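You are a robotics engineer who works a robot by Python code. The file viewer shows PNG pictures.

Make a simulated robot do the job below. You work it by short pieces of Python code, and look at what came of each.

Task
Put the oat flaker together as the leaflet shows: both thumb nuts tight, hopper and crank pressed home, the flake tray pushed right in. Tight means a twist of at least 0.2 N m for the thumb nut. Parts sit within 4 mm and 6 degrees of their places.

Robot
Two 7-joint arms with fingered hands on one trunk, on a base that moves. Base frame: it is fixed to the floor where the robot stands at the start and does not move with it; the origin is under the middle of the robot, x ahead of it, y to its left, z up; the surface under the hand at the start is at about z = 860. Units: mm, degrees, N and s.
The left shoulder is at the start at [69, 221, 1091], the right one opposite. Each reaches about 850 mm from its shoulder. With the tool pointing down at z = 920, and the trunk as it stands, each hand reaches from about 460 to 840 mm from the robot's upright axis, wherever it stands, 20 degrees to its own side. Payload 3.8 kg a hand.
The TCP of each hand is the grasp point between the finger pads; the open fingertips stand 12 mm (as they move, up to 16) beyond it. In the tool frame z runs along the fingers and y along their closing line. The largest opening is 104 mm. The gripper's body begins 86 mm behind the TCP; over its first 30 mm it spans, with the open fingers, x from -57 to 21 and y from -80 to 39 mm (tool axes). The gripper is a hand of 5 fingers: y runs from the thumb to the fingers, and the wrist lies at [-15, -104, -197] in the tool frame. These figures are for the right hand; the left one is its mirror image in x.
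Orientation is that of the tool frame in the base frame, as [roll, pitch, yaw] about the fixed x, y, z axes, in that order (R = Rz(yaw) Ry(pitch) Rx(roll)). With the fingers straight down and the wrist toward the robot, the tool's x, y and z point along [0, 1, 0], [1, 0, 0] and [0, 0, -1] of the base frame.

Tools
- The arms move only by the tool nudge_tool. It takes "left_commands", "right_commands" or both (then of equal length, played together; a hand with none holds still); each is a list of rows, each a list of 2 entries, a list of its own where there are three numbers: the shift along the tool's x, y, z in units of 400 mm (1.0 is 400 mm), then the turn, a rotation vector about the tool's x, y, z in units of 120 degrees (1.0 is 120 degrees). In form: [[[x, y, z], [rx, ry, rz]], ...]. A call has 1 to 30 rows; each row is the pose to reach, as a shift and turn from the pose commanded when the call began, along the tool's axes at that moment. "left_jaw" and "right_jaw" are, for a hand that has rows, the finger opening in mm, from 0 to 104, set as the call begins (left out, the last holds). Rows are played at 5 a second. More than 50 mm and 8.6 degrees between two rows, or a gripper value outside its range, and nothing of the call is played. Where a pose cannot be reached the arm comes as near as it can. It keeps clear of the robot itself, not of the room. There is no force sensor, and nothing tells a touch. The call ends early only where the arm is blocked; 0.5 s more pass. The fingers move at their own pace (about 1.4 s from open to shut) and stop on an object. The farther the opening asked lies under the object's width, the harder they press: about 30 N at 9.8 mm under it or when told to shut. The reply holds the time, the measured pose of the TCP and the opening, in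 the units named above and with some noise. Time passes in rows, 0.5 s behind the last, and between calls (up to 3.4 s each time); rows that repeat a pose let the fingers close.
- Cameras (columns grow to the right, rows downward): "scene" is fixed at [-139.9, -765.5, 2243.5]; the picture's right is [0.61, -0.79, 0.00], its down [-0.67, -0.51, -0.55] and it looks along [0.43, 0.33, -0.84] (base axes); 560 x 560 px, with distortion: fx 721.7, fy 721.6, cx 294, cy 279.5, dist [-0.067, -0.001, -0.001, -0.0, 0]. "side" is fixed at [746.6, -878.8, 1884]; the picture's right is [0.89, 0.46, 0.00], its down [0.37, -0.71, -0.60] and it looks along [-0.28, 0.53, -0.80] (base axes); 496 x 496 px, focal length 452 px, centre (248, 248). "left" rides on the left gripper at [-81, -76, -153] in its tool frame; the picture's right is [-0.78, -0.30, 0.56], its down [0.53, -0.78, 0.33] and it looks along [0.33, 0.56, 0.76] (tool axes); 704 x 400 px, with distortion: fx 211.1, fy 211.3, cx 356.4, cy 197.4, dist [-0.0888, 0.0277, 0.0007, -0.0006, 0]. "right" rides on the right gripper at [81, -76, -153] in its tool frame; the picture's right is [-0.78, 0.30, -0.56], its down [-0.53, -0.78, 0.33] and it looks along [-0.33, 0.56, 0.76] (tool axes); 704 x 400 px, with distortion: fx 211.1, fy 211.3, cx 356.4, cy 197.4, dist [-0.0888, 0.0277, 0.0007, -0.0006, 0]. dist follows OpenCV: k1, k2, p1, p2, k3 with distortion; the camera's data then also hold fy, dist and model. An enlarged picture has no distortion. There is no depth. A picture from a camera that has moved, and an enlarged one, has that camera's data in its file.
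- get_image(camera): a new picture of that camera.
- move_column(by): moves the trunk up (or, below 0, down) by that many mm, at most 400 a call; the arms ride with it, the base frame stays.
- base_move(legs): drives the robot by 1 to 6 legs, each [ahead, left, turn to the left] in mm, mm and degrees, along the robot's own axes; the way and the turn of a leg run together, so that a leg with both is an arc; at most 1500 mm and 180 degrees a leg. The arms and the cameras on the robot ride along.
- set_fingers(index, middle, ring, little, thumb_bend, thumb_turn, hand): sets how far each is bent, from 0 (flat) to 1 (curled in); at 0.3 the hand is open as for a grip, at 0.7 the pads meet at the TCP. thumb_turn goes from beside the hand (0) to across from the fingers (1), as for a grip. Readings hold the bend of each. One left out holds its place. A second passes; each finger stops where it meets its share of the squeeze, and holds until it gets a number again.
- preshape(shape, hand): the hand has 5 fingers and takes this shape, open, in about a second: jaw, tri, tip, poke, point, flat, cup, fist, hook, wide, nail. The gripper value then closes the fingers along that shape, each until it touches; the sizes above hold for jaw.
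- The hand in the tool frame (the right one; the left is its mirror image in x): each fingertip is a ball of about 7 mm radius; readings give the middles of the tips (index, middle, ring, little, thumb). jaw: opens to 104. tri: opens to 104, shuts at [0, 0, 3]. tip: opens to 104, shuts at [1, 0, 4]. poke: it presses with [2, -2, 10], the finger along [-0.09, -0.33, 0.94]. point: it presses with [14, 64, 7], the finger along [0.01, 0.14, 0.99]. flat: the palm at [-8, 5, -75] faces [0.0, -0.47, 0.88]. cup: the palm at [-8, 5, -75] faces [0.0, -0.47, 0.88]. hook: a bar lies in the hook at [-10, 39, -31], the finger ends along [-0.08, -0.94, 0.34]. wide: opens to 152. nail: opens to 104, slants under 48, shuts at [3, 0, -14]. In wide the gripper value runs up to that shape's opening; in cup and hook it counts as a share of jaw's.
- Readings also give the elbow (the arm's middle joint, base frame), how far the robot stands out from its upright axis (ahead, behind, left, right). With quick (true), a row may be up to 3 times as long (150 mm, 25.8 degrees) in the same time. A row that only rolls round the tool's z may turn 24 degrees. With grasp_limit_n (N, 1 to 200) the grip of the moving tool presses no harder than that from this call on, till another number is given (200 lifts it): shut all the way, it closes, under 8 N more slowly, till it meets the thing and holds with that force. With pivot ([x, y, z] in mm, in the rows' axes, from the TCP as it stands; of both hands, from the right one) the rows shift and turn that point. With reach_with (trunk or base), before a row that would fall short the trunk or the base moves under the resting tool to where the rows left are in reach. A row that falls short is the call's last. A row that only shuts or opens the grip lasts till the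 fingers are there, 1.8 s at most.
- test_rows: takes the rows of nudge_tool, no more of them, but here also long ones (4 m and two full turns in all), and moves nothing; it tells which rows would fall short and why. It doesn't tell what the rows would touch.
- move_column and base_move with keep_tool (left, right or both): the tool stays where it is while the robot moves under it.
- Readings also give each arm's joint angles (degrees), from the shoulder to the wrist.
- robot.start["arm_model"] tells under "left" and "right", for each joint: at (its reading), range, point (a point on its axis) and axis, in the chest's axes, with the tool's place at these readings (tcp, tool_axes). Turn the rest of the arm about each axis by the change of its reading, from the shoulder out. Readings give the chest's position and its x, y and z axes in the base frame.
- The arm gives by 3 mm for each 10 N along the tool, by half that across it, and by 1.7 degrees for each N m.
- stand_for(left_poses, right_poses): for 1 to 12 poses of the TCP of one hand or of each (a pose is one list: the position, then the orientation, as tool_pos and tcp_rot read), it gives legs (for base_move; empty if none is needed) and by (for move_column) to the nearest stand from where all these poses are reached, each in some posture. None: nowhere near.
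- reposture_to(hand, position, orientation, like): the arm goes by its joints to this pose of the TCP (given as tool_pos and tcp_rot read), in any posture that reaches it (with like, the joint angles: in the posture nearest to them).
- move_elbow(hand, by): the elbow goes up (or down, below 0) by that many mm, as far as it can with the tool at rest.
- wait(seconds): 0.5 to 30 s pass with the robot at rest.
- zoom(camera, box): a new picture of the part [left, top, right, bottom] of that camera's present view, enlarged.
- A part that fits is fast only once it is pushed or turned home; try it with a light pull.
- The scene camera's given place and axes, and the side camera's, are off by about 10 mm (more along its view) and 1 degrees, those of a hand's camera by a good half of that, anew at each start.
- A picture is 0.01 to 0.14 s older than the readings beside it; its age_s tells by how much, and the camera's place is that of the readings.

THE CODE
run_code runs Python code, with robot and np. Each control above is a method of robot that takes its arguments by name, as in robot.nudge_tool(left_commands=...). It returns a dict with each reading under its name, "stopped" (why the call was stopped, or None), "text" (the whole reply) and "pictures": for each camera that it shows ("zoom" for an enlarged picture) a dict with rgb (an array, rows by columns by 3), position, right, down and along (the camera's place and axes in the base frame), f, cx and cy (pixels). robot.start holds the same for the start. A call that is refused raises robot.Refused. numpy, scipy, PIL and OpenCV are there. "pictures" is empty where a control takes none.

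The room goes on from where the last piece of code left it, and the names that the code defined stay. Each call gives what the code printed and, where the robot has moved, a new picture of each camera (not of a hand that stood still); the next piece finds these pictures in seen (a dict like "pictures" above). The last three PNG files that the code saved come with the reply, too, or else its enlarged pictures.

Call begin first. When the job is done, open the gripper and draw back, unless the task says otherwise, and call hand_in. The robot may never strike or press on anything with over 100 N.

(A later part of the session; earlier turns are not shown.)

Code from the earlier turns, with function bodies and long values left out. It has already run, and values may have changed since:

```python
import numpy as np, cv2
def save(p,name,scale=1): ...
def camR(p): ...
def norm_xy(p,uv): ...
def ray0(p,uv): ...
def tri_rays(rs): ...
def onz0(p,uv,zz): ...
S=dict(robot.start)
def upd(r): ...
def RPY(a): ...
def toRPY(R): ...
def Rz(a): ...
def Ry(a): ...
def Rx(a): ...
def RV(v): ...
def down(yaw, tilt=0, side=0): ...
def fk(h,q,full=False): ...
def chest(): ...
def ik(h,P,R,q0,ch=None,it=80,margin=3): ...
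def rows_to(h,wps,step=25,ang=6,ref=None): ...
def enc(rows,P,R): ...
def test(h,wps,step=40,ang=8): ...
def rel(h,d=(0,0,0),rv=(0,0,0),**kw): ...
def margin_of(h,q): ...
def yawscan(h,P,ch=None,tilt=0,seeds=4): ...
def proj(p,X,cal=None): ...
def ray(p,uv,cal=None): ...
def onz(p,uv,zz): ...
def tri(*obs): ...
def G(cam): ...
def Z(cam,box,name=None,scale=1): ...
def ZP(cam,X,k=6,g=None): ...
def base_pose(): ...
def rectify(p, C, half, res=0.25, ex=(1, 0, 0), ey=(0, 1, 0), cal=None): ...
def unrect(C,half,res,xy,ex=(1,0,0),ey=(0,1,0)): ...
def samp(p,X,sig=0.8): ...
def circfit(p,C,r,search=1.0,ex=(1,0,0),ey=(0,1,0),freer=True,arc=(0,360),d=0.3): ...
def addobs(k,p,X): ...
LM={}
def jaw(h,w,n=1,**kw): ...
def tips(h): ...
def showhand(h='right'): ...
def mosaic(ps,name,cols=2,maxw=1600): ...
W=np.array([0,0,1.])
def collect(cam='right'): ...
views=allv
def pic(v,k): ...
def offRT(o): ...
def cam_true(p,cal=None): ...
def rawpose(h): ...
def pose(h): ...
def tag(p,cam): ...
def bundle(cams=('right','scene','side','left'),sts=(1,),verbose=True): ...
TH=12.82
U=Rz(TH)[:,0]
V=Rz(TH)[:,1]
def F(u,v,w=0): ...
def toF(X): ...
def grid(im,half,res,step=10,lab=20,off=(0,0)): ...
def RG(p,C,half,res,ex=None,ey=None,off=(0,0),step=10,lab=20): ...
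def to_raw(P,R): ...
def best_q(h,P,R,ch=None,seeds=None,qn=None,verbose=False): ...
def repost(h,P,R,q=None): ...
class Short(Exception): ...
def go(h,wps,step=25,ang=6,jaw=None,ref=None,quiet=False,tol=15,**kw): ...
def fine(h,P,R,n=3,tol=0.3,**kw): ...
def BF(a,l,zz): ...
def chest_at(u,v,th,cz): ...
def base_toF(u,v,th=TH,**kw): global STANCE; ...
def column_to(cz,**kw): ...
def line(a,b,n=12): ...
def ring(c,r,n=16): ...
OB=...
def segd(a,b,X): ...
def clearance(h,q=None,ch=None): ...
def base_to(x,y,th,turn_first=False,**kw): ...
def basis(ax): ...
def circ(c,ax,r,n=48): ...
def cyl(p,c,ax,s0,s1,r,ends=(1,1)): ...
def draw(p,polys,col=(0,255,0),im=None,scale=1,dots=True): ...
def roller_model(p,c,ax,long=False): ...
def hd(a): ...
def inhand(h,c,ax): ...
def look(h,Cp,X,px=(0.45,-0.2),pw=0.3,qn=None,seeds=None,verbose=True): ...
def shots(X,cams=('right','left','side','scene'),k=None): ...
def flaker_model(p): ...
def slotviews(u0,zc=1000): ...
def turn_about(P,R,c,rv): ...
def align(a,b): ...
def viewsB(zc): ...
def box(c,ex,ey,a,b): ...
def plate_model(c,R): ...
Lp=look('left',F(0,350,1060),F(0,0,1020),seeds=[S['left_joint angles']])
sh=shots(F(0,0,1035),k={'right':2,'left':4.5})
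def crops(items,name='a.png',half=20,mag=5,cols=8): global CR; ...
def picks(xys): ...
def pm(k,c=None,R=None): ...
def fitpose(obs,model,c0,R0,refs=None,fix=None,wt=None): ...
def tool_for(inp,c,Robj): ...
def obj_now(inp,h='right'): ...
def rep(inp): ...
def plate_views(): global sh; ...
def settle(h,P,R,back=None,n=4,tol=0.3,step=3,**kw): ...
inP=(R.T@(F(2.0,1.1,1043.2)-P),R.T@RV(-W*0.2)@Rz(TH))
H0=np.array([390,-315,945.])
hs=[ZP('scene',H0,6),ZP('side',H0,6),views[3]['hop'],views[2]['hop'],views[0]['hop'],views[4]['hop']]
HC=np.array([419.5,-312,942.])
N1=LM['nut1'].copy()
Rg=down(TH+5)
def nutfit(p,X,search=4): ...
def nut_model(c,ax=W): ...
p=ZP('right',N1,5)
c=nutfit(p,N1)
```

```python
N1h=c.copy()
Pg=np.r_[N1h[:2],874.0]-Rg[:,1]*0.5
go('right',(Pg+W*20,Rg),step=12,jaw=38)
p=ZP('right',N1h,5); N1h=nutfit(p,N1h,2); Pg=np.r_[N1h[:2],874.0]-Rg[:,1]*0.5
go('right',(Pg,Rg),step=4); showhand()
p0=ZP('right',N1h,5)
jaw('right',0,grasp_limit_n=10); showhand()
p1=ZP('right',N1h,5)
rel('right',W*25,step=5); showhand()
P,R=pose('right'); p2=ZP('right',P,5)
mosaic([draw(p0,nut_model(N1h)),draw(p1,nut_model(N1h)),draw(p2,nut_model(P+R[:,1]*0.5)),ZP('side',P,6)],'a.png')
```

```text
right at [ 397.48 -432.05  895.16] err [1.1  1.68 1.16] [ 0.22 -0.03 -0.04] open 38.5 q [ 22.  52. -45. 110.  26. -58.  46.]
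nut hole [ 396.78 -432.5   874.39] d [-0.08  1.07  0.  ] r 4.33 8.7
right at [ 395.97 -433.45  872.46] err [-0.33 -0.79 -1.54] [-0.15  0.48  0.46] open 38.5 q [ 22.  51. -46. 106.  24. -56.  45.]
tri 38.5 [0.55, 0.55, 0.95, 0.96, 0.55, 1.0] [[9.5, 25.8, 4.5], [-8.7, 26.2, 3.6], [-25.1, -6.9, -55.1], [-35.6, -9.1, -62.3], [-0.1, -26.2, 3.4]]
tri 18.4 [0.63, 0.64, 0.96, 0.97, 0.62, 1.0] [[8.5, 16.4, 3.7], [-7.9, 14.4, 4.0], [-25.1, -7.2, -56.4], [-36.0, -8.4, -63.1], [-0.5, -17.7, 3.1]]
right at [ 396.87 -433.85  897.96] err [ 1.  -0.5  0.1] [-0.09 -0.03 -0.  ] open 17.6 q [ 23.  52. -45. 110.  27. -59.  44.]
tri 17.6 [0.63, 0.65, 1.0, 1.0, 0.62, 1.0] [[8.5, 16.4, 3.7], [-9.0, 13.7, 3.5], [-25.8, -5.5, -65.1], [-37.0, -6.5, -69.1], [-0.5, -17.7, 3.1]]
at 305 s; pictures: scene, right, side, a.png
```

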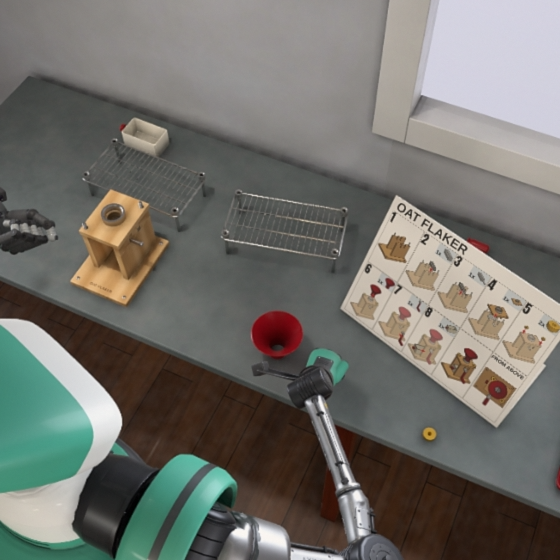

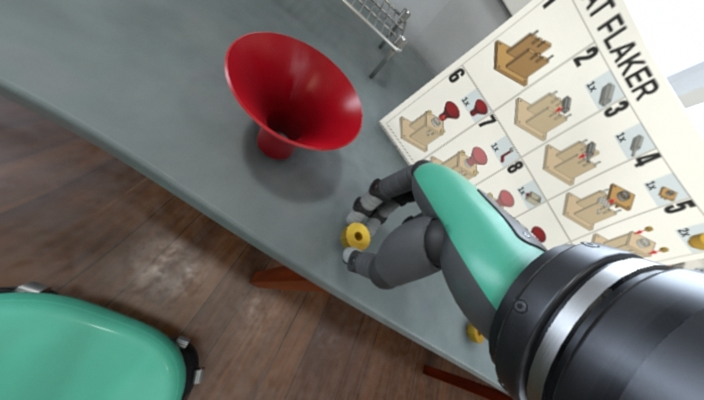

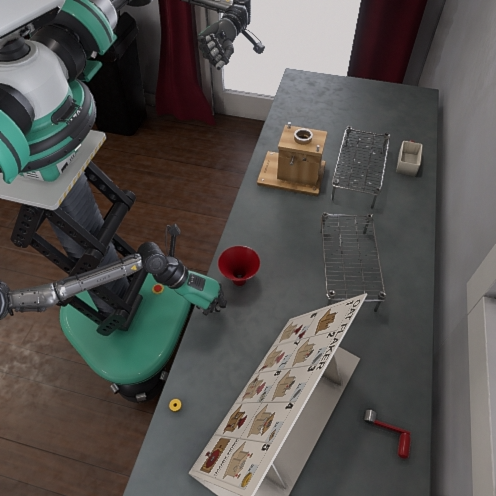

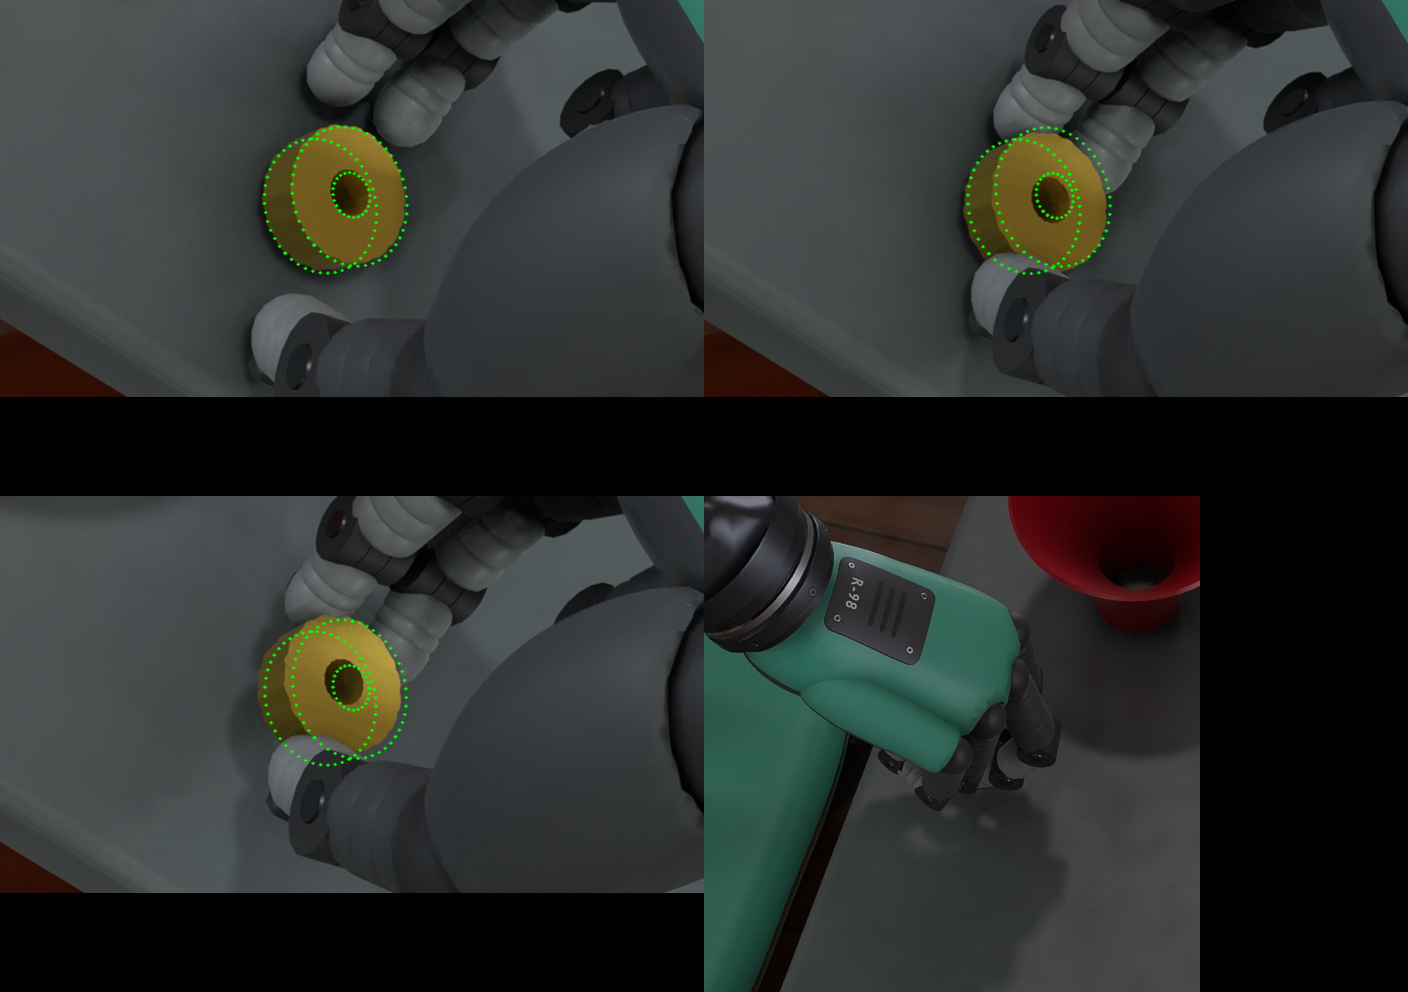

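```python
P,R=pose('right')
go('right',(P+W*230,R),step=20)
column_to(1375)
base_toF(-500,170,TH)
ST=LM['studFL'].copy()
go('right',(ST+W*70,down(TH+10)),step=20); showhand()
def arc(c,z0,a0,a1,dz=0,n=None):
    n=n or int(abs(a1-a0)/20)+1
    return [(np.r_[c[:2],z0+dz*t],down(TH+a0+(a1-a0)*t)) for t in np.linspace(0,1,n+1)]
print(test('right',arc(ST,1035,10,140)+arc(ST,1035,140,-50)))
print(S['chest position'],S['trunk travel left (down, up)'])
for a in [-60,-40,-20,0,60,120,140,160]:
    o=best_q('right',np.r_[ST[:2],1035],down(TH+a),seeds=[[40,45,-45,110,30+0.5*a,-80,45-a]]); print(a,round(o[0],1),np.round(o[1]),round(o[2],1),np.round(toF(o[3])))
```

```text
right at [ 395.87 -432.85 1129.56] err [-1.   1.   1.6] [ 0.06  0.13 -0.1 ] open 17.7 q [ 44.  56. -33. 123.  51. -88.  41.]
chest [-133.5, -338.1, 1374.9] 0.1 R [ 394.17 -433.24 1194.86] L [ 207.07   -0.65 1348.56]
base [-127.6  172.8   12.6] [519.0, 391.0, 567.0, 518.0] R [372.7, 68.9, 1195.8] L [187.1, 499.9, 1348.8]
right at [ 342.09  153.77 1096.46] err [-0.08  1.7  -0.67] [-0.32 -0.02 -0.04] open 16.8 q [ 32.  41. -41. 122.  31. -84.  42.]
tri 16.8 [0.64, 0.65, 1.0, 1.0, 0.62, 1.0] [[8.8, 14.9, 3.7], [-9.6, 13.7, 4.6], [-24.7, -6.0, -66.1], [-36.7, -6.8, -71.3], [-0.2, -18.0, 3.2]]
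every row is in reach
right fingertips at the last pose, as now bent (base frame): [[358.0, 150.0, 1032.0], [346.0, 136.0, 1032.0], [321.0, 134.0, 1102.0], [313.0, 125.0, 1107.0], [326.0, 162.0, 1033.0]]
[-154.8, 169.1, 1374.0] [-443.0, 13.0]
-60 4.7 [  78.   30.  -99.  102.   50. -103.  134.] 0.2 [-232. -176. 1312.]
-40 3.6 [  54.   36.  -74.  110.   25. -104.  104.] 0.1 [-284. -203. 1230.]
-20 1.6 [ 37.  38. -57. 115.  15. -94.  76.] 0.0 [-332. -214. 1187.]
0 1.1 [ 25.  38. -43. 118.  18. -82.  50.] 0.0 [-370. -218. 1164.]
60 0.8 [ 30.  44. -39. 105.  67. -66. -23.] 0.0 [-361. -244. 1193.]
120 1.9 [ 52.  34. -55.  76.  95. -91. -87.] 0.0 [-279. -197. 1232.]
140 2.8 [  68.   31.  -78.   67.  108.  -93. -106.] 0.0 [-244. -181. 1280.]
160 4.0 [  80.   24.  -99.   61.  119.  -96. -126.] 0.0 [-219. -149. 1322.]
at 315 s; pictures: scene, right, left, side
```

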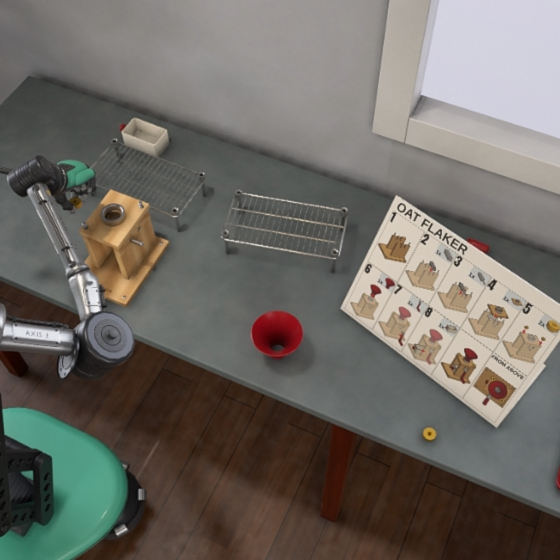

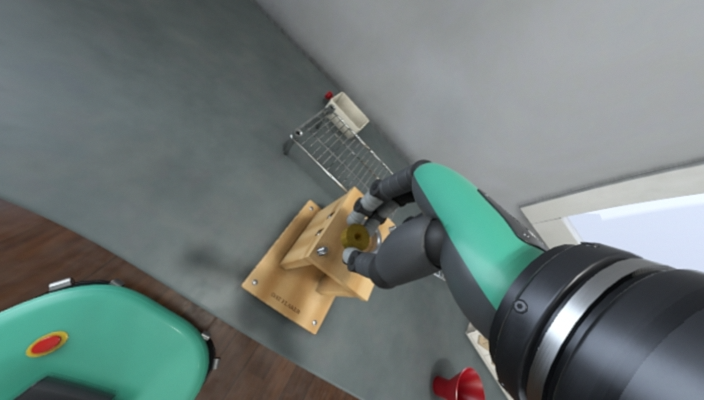

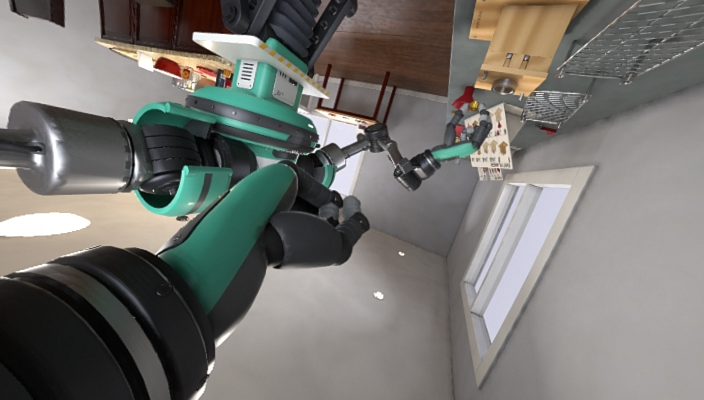

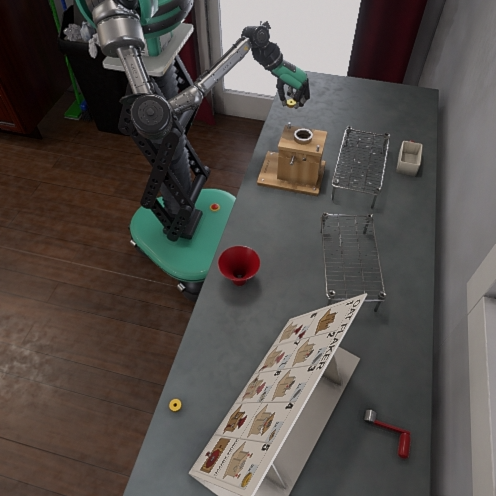

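```python
Lp=look('left',F(-40,400,1030),F(-50,40,1025),seeds=[S['left_joint angles'],[25,52,-29,95,-39,76,-34]])
print(test('left',[Lp[:2]]))
go('left',Lp[:2]); print(clearance('left'))
Rn=down(TH)
go('right',(ST+W*24,Rn),step=10)
def nutviews(zc=1030,k=6):
    global sh
    P,R=pose('right')
    sh={'right':ZP('right',(P+ST)/2,5),'left':ZP('left',np.r_[ST[:2],zc],6),'side':ZP('side',ST,6),'scene':ZP('scene',ST,6)}
    u,v,_=toF(ST)
    return [RG(sh['left'],np.r_[ST[:2],zc],30,0.12,W,U,off=(zc,0),step=5,lab=10),RG(sh['right'],ST,30,0.12,step=5,lab=10),RG(sh['right'],np.r_[ST[:2],P[2]+1],30,0.12,step=5,lab=10),
       RG(sh['side'],np.r_[ST[:2],zc],30,0.12,W,U,off=(zc,0),step=5,lab=10),RG(sh['scene'],np.r_[ST[:2],zc],30,0.12,W,V,off=(zc,0),step=5,lab=10)]
mosaic(nutviews(1040),'a.png',3); print(toF(pose('right')[0])-toF(ST))
```

```text
cost 0.7 [ 22.  45. -39.  89. -37.  73. -40.] TCP F [ -82.  239. 1124.] toolz [ 0.39 -0.86  0.33] tooly [-0.78 -0.5  -0.38] px [ 0.44 -0.2 ] {}
cost 0.7 [ 22.  45. -39.  89. -37.  73. -40.] TCP F [ -82.  239. 1124.] toolz [ 0.39 -0.86  0.33] tooly [-0.78 -0.5  -0.38] px [ 0.44 -0.2 ] {}
every row is in reach
left fingertips at the last pose, as now bent (base frame): [[237.0, 384.0, 1103.0], [231.0, 386.0, 1117.0], [222.0, 389.0, 1129.0], [213.0, 393.0, 1138.0], [251.0, 339.0, 1095.0]]
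left at [ 266.87  338.52 1124.16] err [0.01 0.07 0.13] [ 0.07  0.14 -0.1 ] open 0.0 q [ 39.  54. -66.  89. -18.  68. -52.]
{}
right at [ 342.18  152.87 1053.36] err [0.01 0.8  2.23] [ 0.31 -0.03  0.06] open 16.8 q [ 28.  39. -44. 120.  20. -84.  51.]
[ 0.19  0.78 26.23]
at 320 s; pictures: scene, right, left, side, a.png
```

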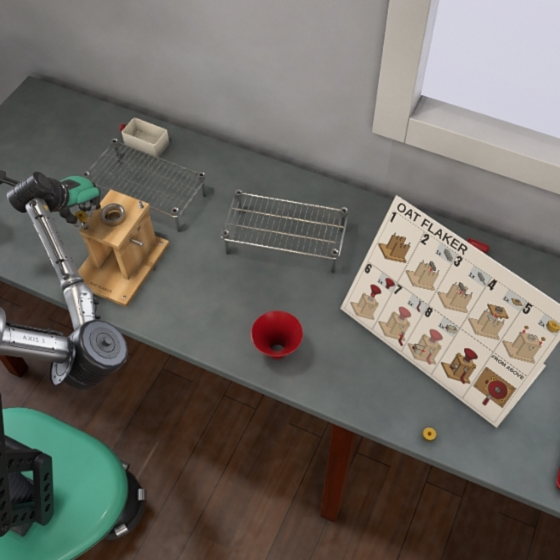

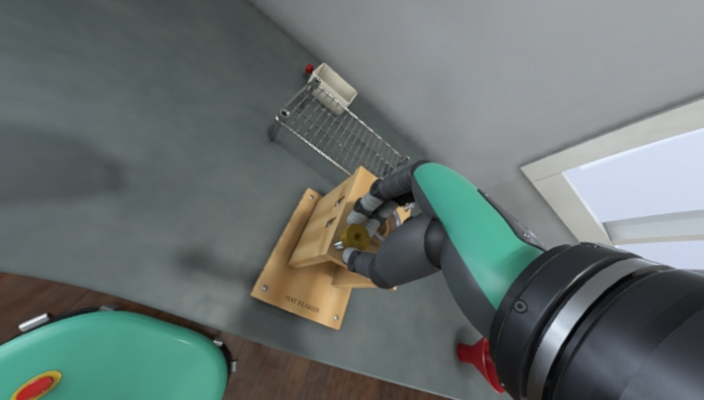

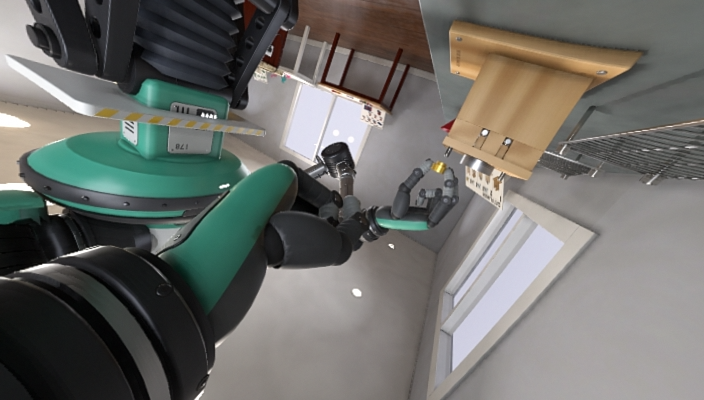

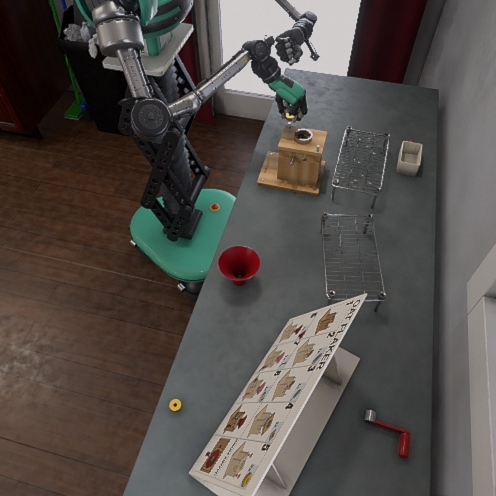

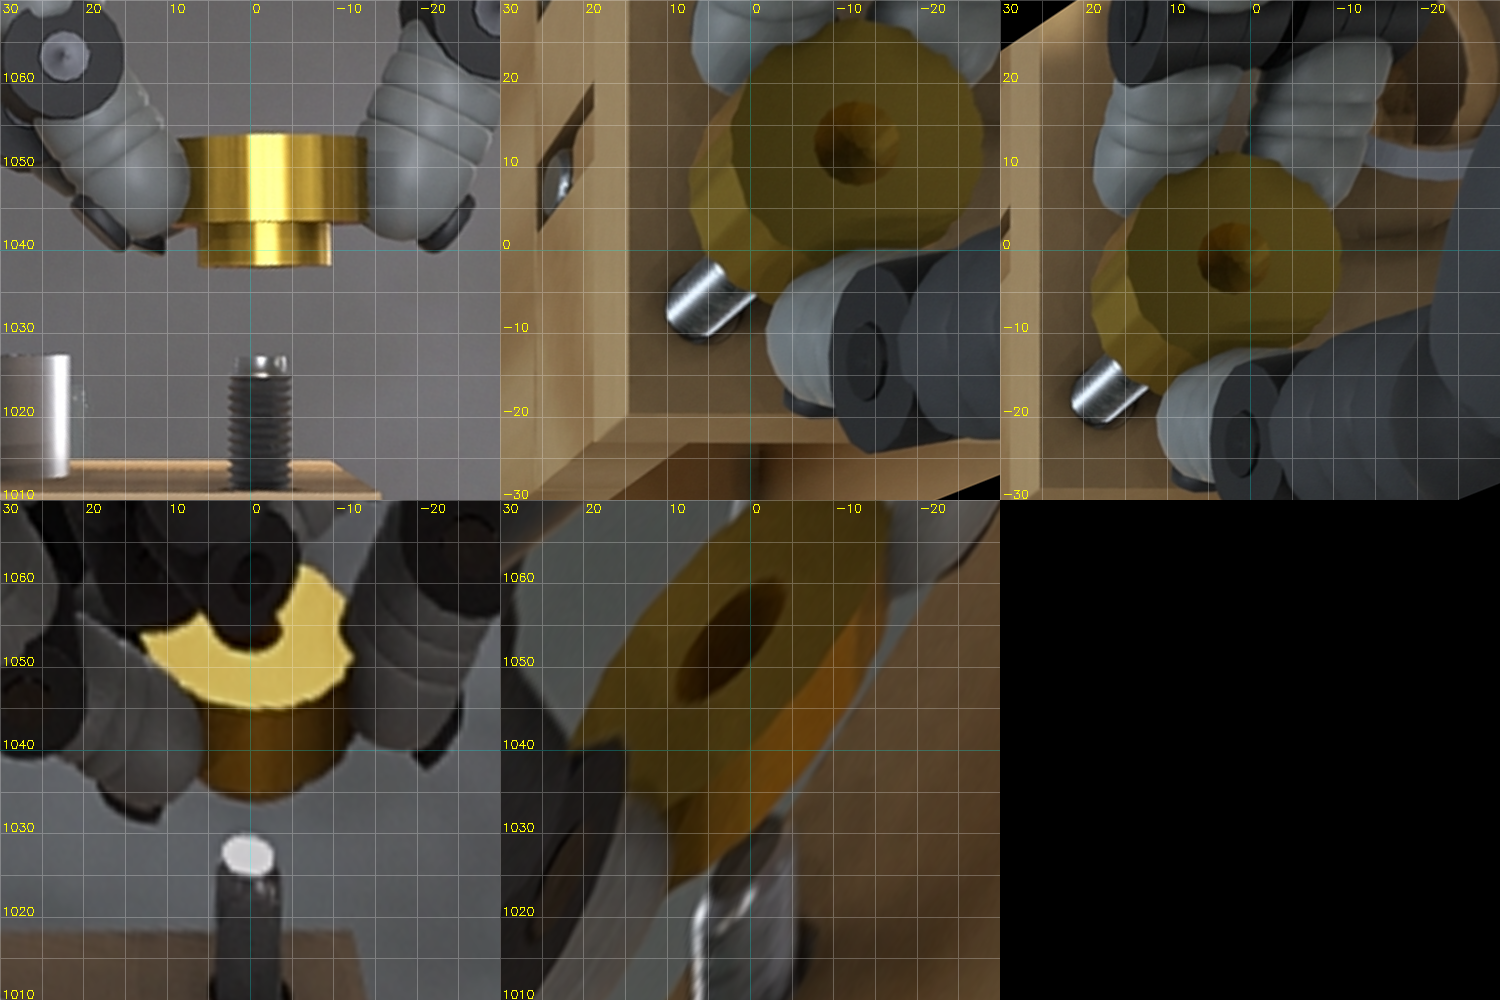

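```python
inN=np.array([1.1,-0.2,-0.2])  # nut top centre in the tool frame
Rn=down(TH+20)
settle('right',ST+W*(15.7+2.5)-Rn@inN,Rn)
mosaic(nutviews(1035),'a.png',3); P,R=pose('right'); print(toF(P+R@inN)-toF(ST))
```

```text
settle err [-0.42 -0.71 -1.07] [-0.19 -0.07 -0.04]
  settle err [ 0.42  0.74 -0.47] [ 0.28  0.1  -0.04]
  settle err [ 0.37 -0.38 -0.07] [-0.19 -0.07 -0.04]
  settle err [-0.75  1.01  1.03] [-0.15 -0.16 -0.04]
[-0.75  1.01 19.22]
at 329 s; pictures: scene, right, side, a.png
```

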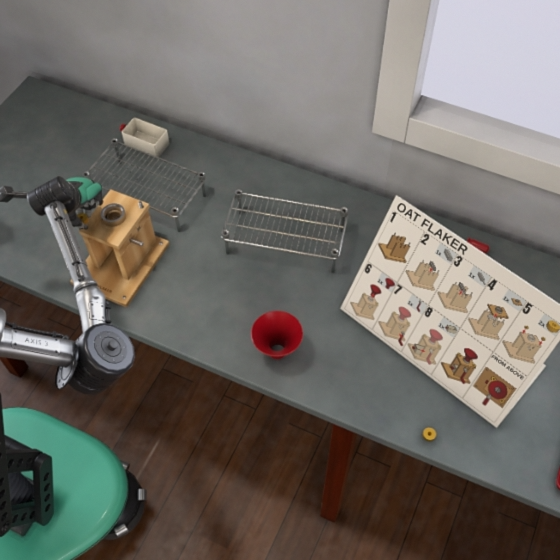

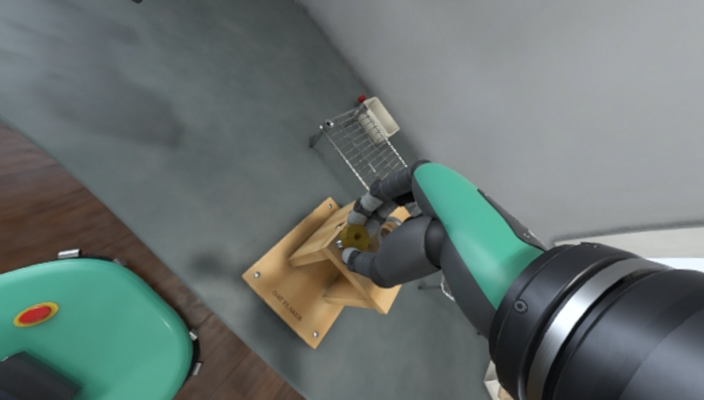

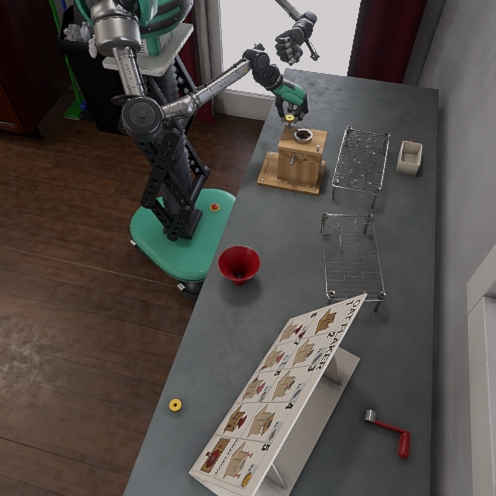

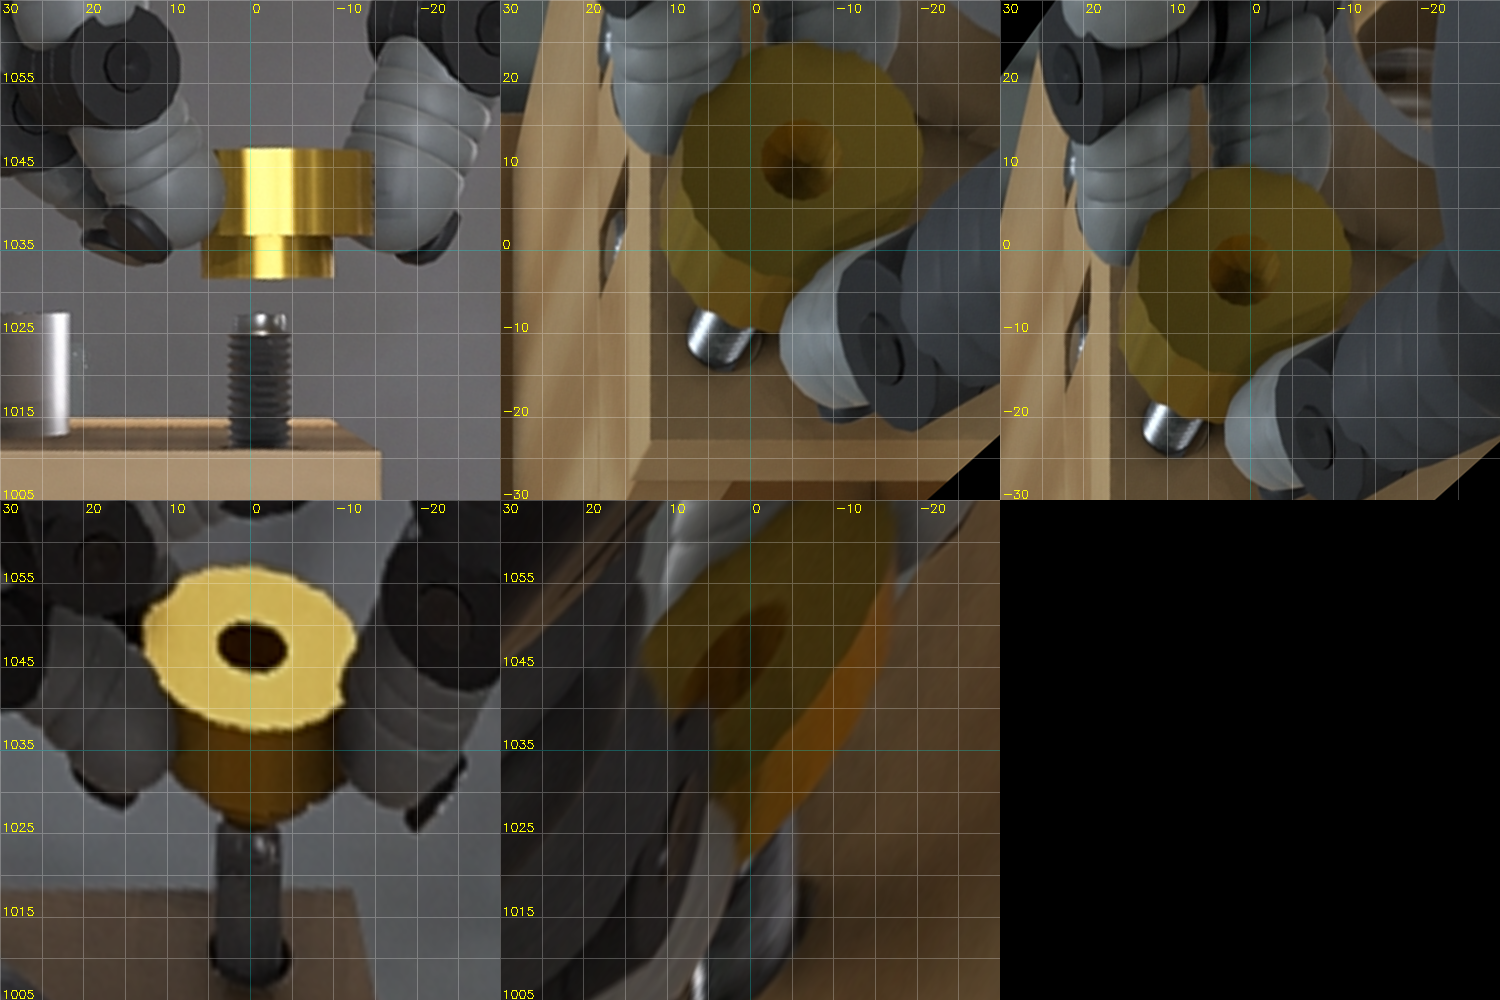

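```python
def raw(h,rows,**kw):
    # rows: list of (world shift, world rotvec) from the commanded pose
    P,R=pose(h); rr=[[(R.T@np.array(d,float)/400).tolist(),(R.T@np.array(w,float)/120).tolist()] for d,w in rows]
    return upd(robot.nudge_tool(**{h+'_commands':rr},**kw))
O=np.zeros(3)
def off(): 
    P,R=pose('right'); return toF(P+R@inN)-toF(ST)
print('start',off())
for i in range(4):
    raw('right',[(W*4,O),(W*8,O),(W*4,O),(O,O)]); print('cycle',off(),S['right_joint angles'])
for i in range(3):
    raw('right',[(O,O)]); print('null',off())
for d in [U*0.4,U*0.4,U*0.4,-U*0.4,-U*0.4,V*0.4,V*0.4,-V*0.4,-V*0.4]:
    raw('right',[(d,O)]); print(d@Rz(TH),off())
```

```text
start [-0.75  1.01 19.22]
cycle [-1.03  0.66 18.72] [27.7, 44.6, -42.6, 117.9, 33.3, -71.0, 31.5]
cycle [-1.95  0.67 18.22] [28.6, 45.4, -43.6, 118.0, 33.8, -70.7, 32.2]
cycle [-0.73  0.18 17.72] [28.7, 45.3, -43.6, 117.8, 33.8, -70.7, 32.1]
cycle [-0.8  -0.11 17.72] [28.6, 45.3, -43.5, 117.9, 33.8, -70.7, 32.0]
null [-0.87  0.01 17.92]
null [-0.85  0.11 18.02]
null [-0.75  0.09 18.02]
[0.4 0.  0. ] [-0.66  0.06 17.92]
[0.4 0.  0. ] [-0.56  0.04 17.52]
[0.4 0.  0. ] [ 0.76  0.87 17.12]
[-0.4 -0.   0. ] [ 0.78  0.96 17.02]
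[-0.4 -0.   0. ] [-0.52  0.65 19.12]
[0.  0.4 0. ] [-0.66  0.48 19.12]
[0.  0.4 0. ] [-0.7   1.2  19.62]
[-0.  -0.4  0. ] [-0.06  0.44 19.22]
[-0.  -0.4  0. ] [-0.06  0.44 19.22]
at 338 s; pictures: scene, side
```

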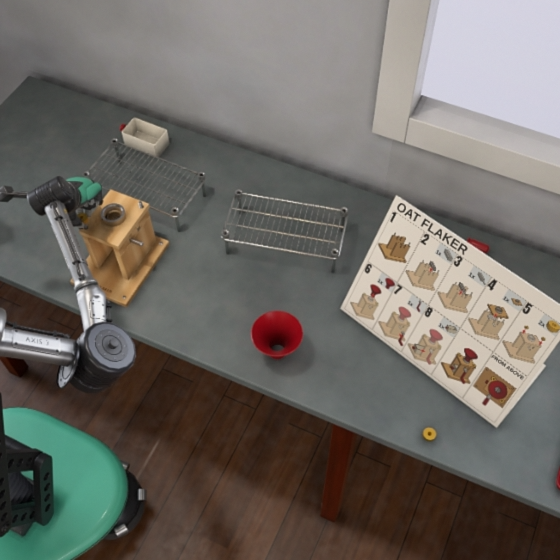

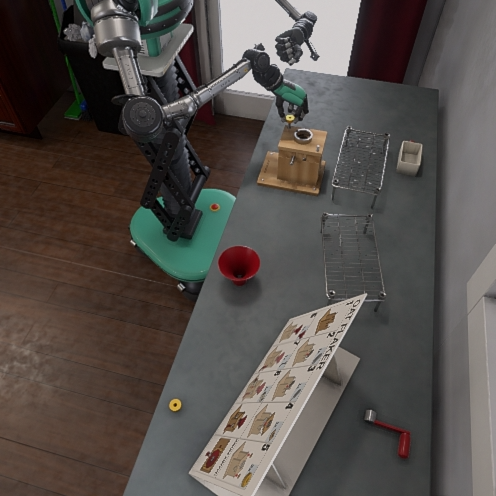

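```python
def yellow(im):
    hsv=cv2.cvtColor(im,cv2.COLOR_RGB2HSV); return (hsv[...,0]>=15)&(hsv[...,0]<=34)&(hsv[...,1]>150)
def nut_left(p=None,C=None,ey=None):
    C=np.r_[ST[:2],1032] if C is None else C
    p=p or ZP('left',C,6); res=0.08; half=20
    im=rectify(p,C,half,res,W,U if ey is None else ey); m=yellow(im).astype(np.uint8); m=cv2.morphologyEx(m,cv2.MORPH_CLOSE,np.ones((3,41),np.uint8)); m=cv2.morphologyEx(m,cv2.MORPH_OPEN,np.ones((9,9),np.uint8))
    rows=np.where(m.sum(1)>10/res)[0]; b=rows.max(); t=rows.min()
    cs=[np.where(m[r])[0][[0,-1]] for r in range(b-14,b-5)]; l,r=np.median(cs,0)
    return dict(u=round(half-(l+r+1)/2*res,2),w=round((r-l+1)*res,2),bot=round(C[2]+half-(b+1)*res,2),top=round(C[2]+half-t*res,2))
for d in [O,U*0.4,U*0.4,U*0.4,-U*0.4,-U*0.4,-U*0.4,-U*0.4,U*0.4]:
    raw('right',[(d,O)]); print(d@Rz(TH),off(),nut_left())
```

```text
[0. 0. 0.] [-0.15  0.46 19.12] {'u': np.float64(-1.12), 'w': np.float64(14.88), 'bot': np.float64(1030.8), 'top': np.float64(1045.6)}
[0.4 0.  0. ] [-0.18  0.36 19.22] {'u': np.float64(-1.04), 'w': np.float64(14.88), 'bot': np.float64(1030.88), 'top': np.float64(1045.68)}
[0.4 0.  0. ] [-0.18  0.36 19.22] {'u': np.float64(-0.56), 'w': np.float64(14.4), 'bot': np.float64(1031.12), 'top': np.float64(1045.84)}
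[0.4 0.  0. ] [ 1.7   0.96 18.12] {'u': np.float64(0.68), 'w': np.float64(14.32), 'bot': np.float64(1031.68), 'top': np.float64(1046.48)}
[-0.4 -0.   0. ] [ 0.79  0.55 19.42] {'u': np.float64(-0.16), 'w': np.float64(14.4), 'bot': np.float64(1031.04), 'top': np.float64(1045.76)}
[-0.4 -0.   0. ] [ 0.77  0.45 19.52] {'u': np.float64(-0.48), 'w': np.float64(14.88), 'bot': np.float64(1031.12), 'top': np.float64(1045.92)}
[-0.4 -0.   0. ] [ 0.06  0.51 20.22] {'u': np.float64(-1.0), 'w': np.float64(14.8), 'bot': np.float64(1031.68), 'top': np.float64(1046.48)}
[-0.4 -0.   0. ] [ 0.06  0.51 20.12] {'u': np.float64(-1.16), 'w': np.float64(14.8), 'bot': np.float64(1031.6), 'top': np.float64(1046.4)}
[0.4 0.  0. ] [ 0.04  0.42 20.02] {'u': np.float64(-1.04), 'w': np.float64(14.72), 'bot': np.float64(1031.6), 'top': np.float64(1046.4)}
at 341 s; pictures: scene, side, 749_zoom.png, 752_zoom.png, 755_zoom.png
```

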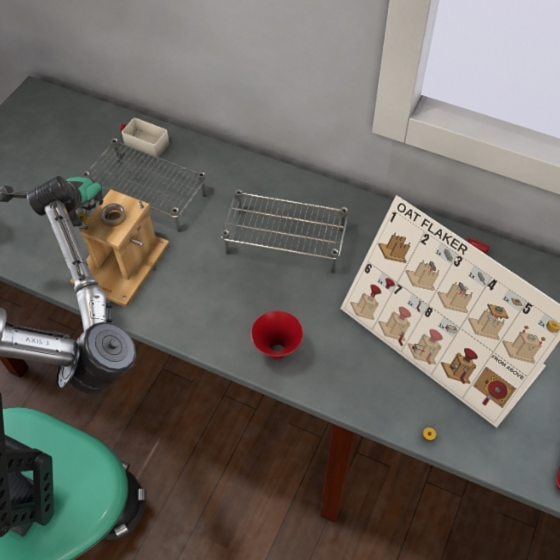

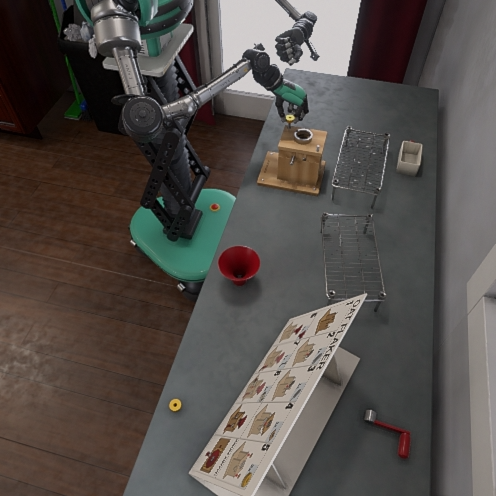

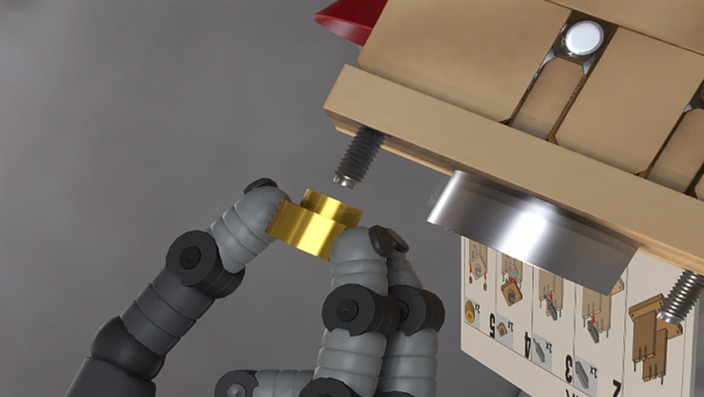

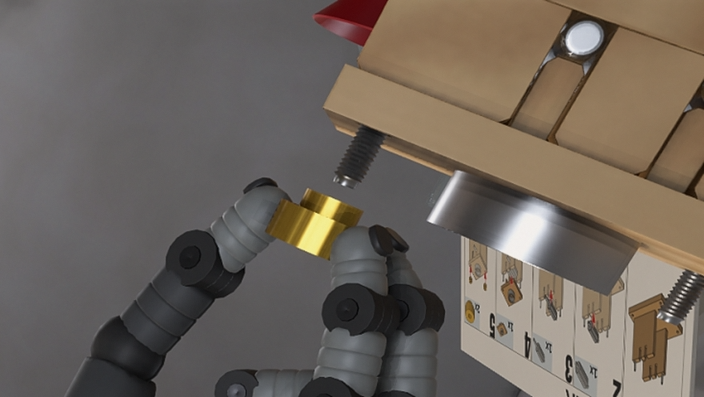

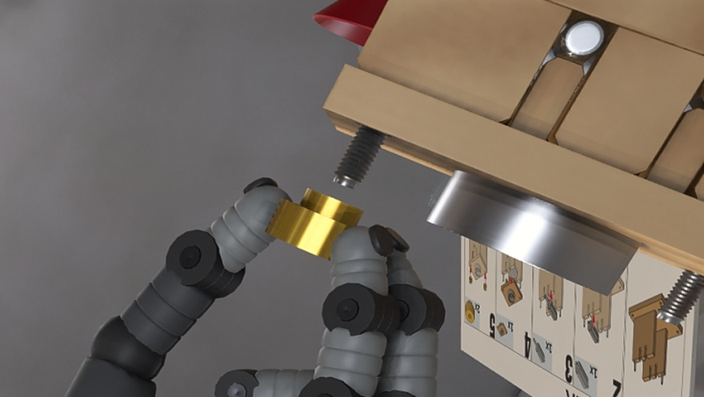

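```python
for i in range(5):
    raw('right',[(-W*1.5,O)]); print(off(),nut_left(),S['right_fingertips'][0],S['right_fingertips'][4])
mosaic(nutviews(1030),'a.png',3)
```

```text
[ 0.65  0.38 18.12] {'u': np.float64(-1.0), 'w': np.float64(14.8), 'bot': np.float64(1029.84), 'top': np.float64(1044.64)} [8.8, 14.9, 3.7] [-1.1, -18.3, 2.6]
[ 0.11  0.71 15.62] {'u': np.float64(-0.84), 'w': np.float64(14.8), 'bot': np.float64(1028.4), 'top': np.float64(1043.12)} [8.8, 14.9, 3.7] [-1.1, -18.3, 2.6]
[ 0.    1.14 14.02] {'u': np.float64(-1.2), 'w': np.float64(14.88), 'bot': np.float64(1026.64), 'top': np.float64(1041.36)} [8.8, 14.9, 3.7] [0.5, -18.4, 3.1]
[-0.78 -0.01 13.02] {'u': np.float64(-1.56), 'w': np.float64(14.8), 'bot': np.float64(1025.04), 'top': np.float64(1039.68)} [8.8, 14.9, 3.7] [0.5, -18.4, 3.1]
[-0.36 -0.42 11.02] {'u': np.float64(-1.28), 'w': np.float64(14.88), 'bot': np.float64(1023.44), 'top': np.float64(1038.24)} [8.8, 14.9, 3.7] [-0.1, -16.9, 3.0]
at 343 s; pictures: scene, right, side, a.png
```

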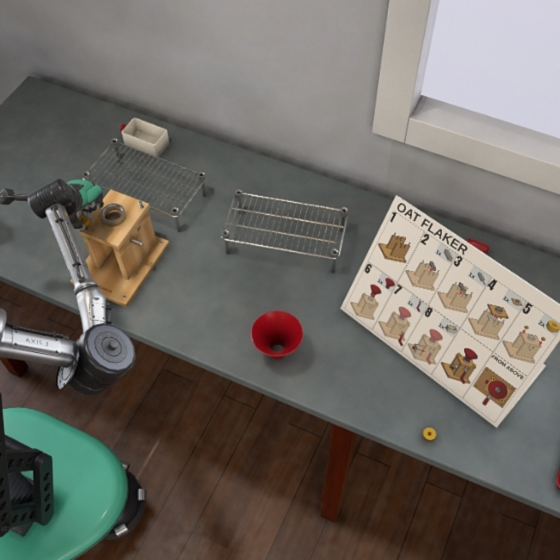

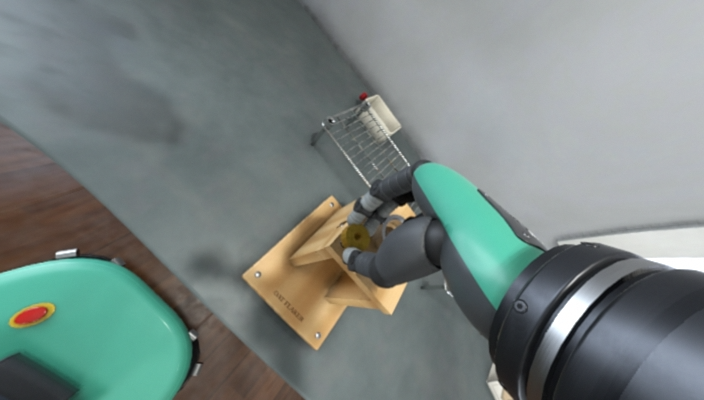

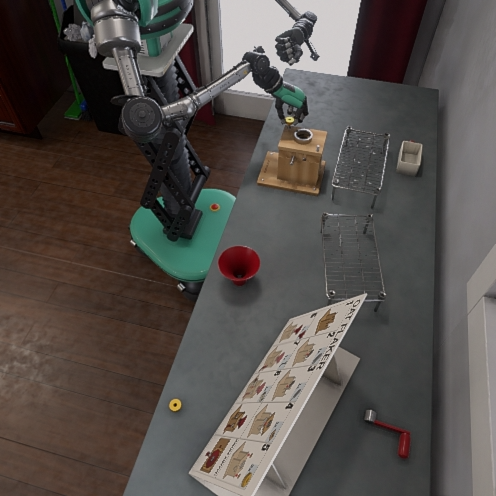

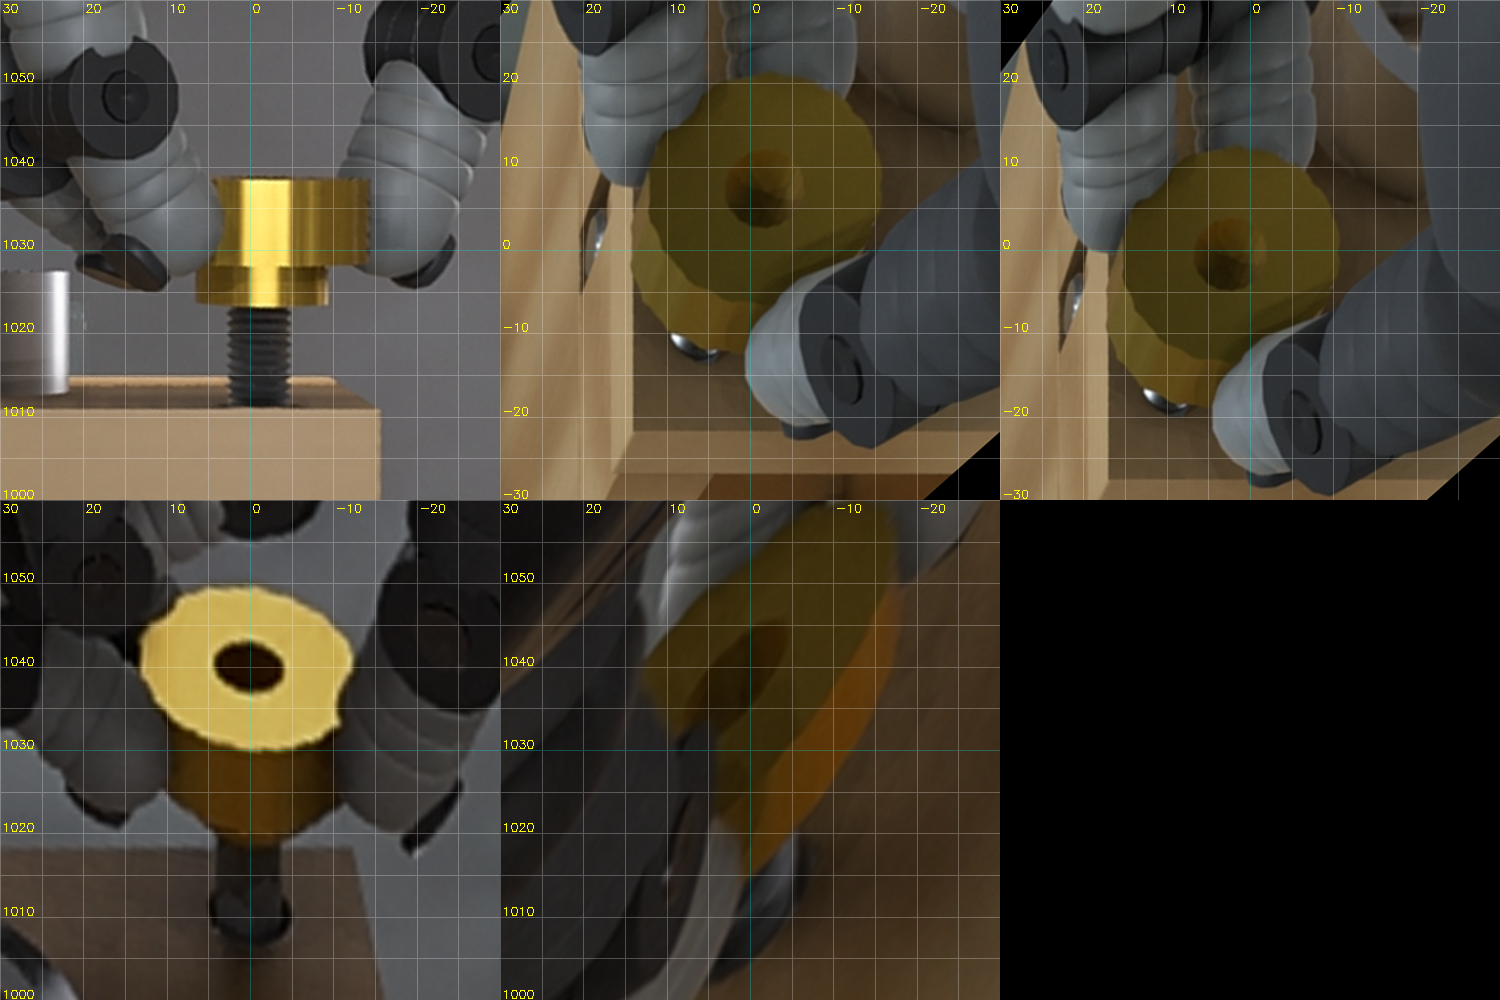

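```python
def NL(**kw):
    d=nut_left(**kw); return {k:float(v) for k,v in d.items()}
last=NL()['bot']; stuck=0
for i in range(12):
    raw('right',[(-W*1.0,O)]); d=NL(); print(off(),d)
    stuck=stuck+1 if last-d['bot']<0.25 else 0; last=d['bot']
    if stuck>=2 or d['bot']<1012: break
mosaic(nutviews(1030)[:3],'a.png',3); showhand()
```

```text
[-0.28 -0.54 10.82] {'u': -1.36, 'w': 14.88, 'bot': 1023.44, 'top': 1038.16}
[ 0.6   1.52 10.12] {'u': -1.04, 'w': 14.88, 'bot': 1021.6, 'top': 1036.24}
[-0.32  0.19  7.82] {'u': -1.6, 'w': 14.88, 'bot': 1020.0, 'top': 1034.64}
[0.14 0.39 7.82] {'u': -1.0, 'w': 14.96, 'bot': 1020.16, 'top': 1034.72}
[-0.96  0.54  5.82] {'u': -1.64, 'w': 14.96, 'bot': 1018.16, 'top': 1032.88}
[-0.62  0.67  5.92] {'u': -1.32, 'w': 14.96, 'bot': 1018.4, 'top': 1033.04}
[0.66 0.89 4.42] {'u': -0.96, 'w': 15.04, 'bot': 1016.24, 'top': 1030.88}
[0.76 0.87 4.32] {'u': -1.04, 'w': 15.04, 'bot': 1016.24, 'top': 1030.88}
[0.71 1.08 3.92] {'u': -1.0, 'w': 14.96, 'bot': 1016.24, 'top': 1030.88}
tri 15.3 [0.64, 0.65, 1.0, 1.0, 0.64, 1.0] [[8.8, 14.9, 3.7], [-9.7, 14.2, 3.7], [-24.7, -6.0, -66.1], [-36.7, -6.8, -71.3], [0.1, -17.5, 2.4]]
at 347 s; pictures: scene, right, side, a.png
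```

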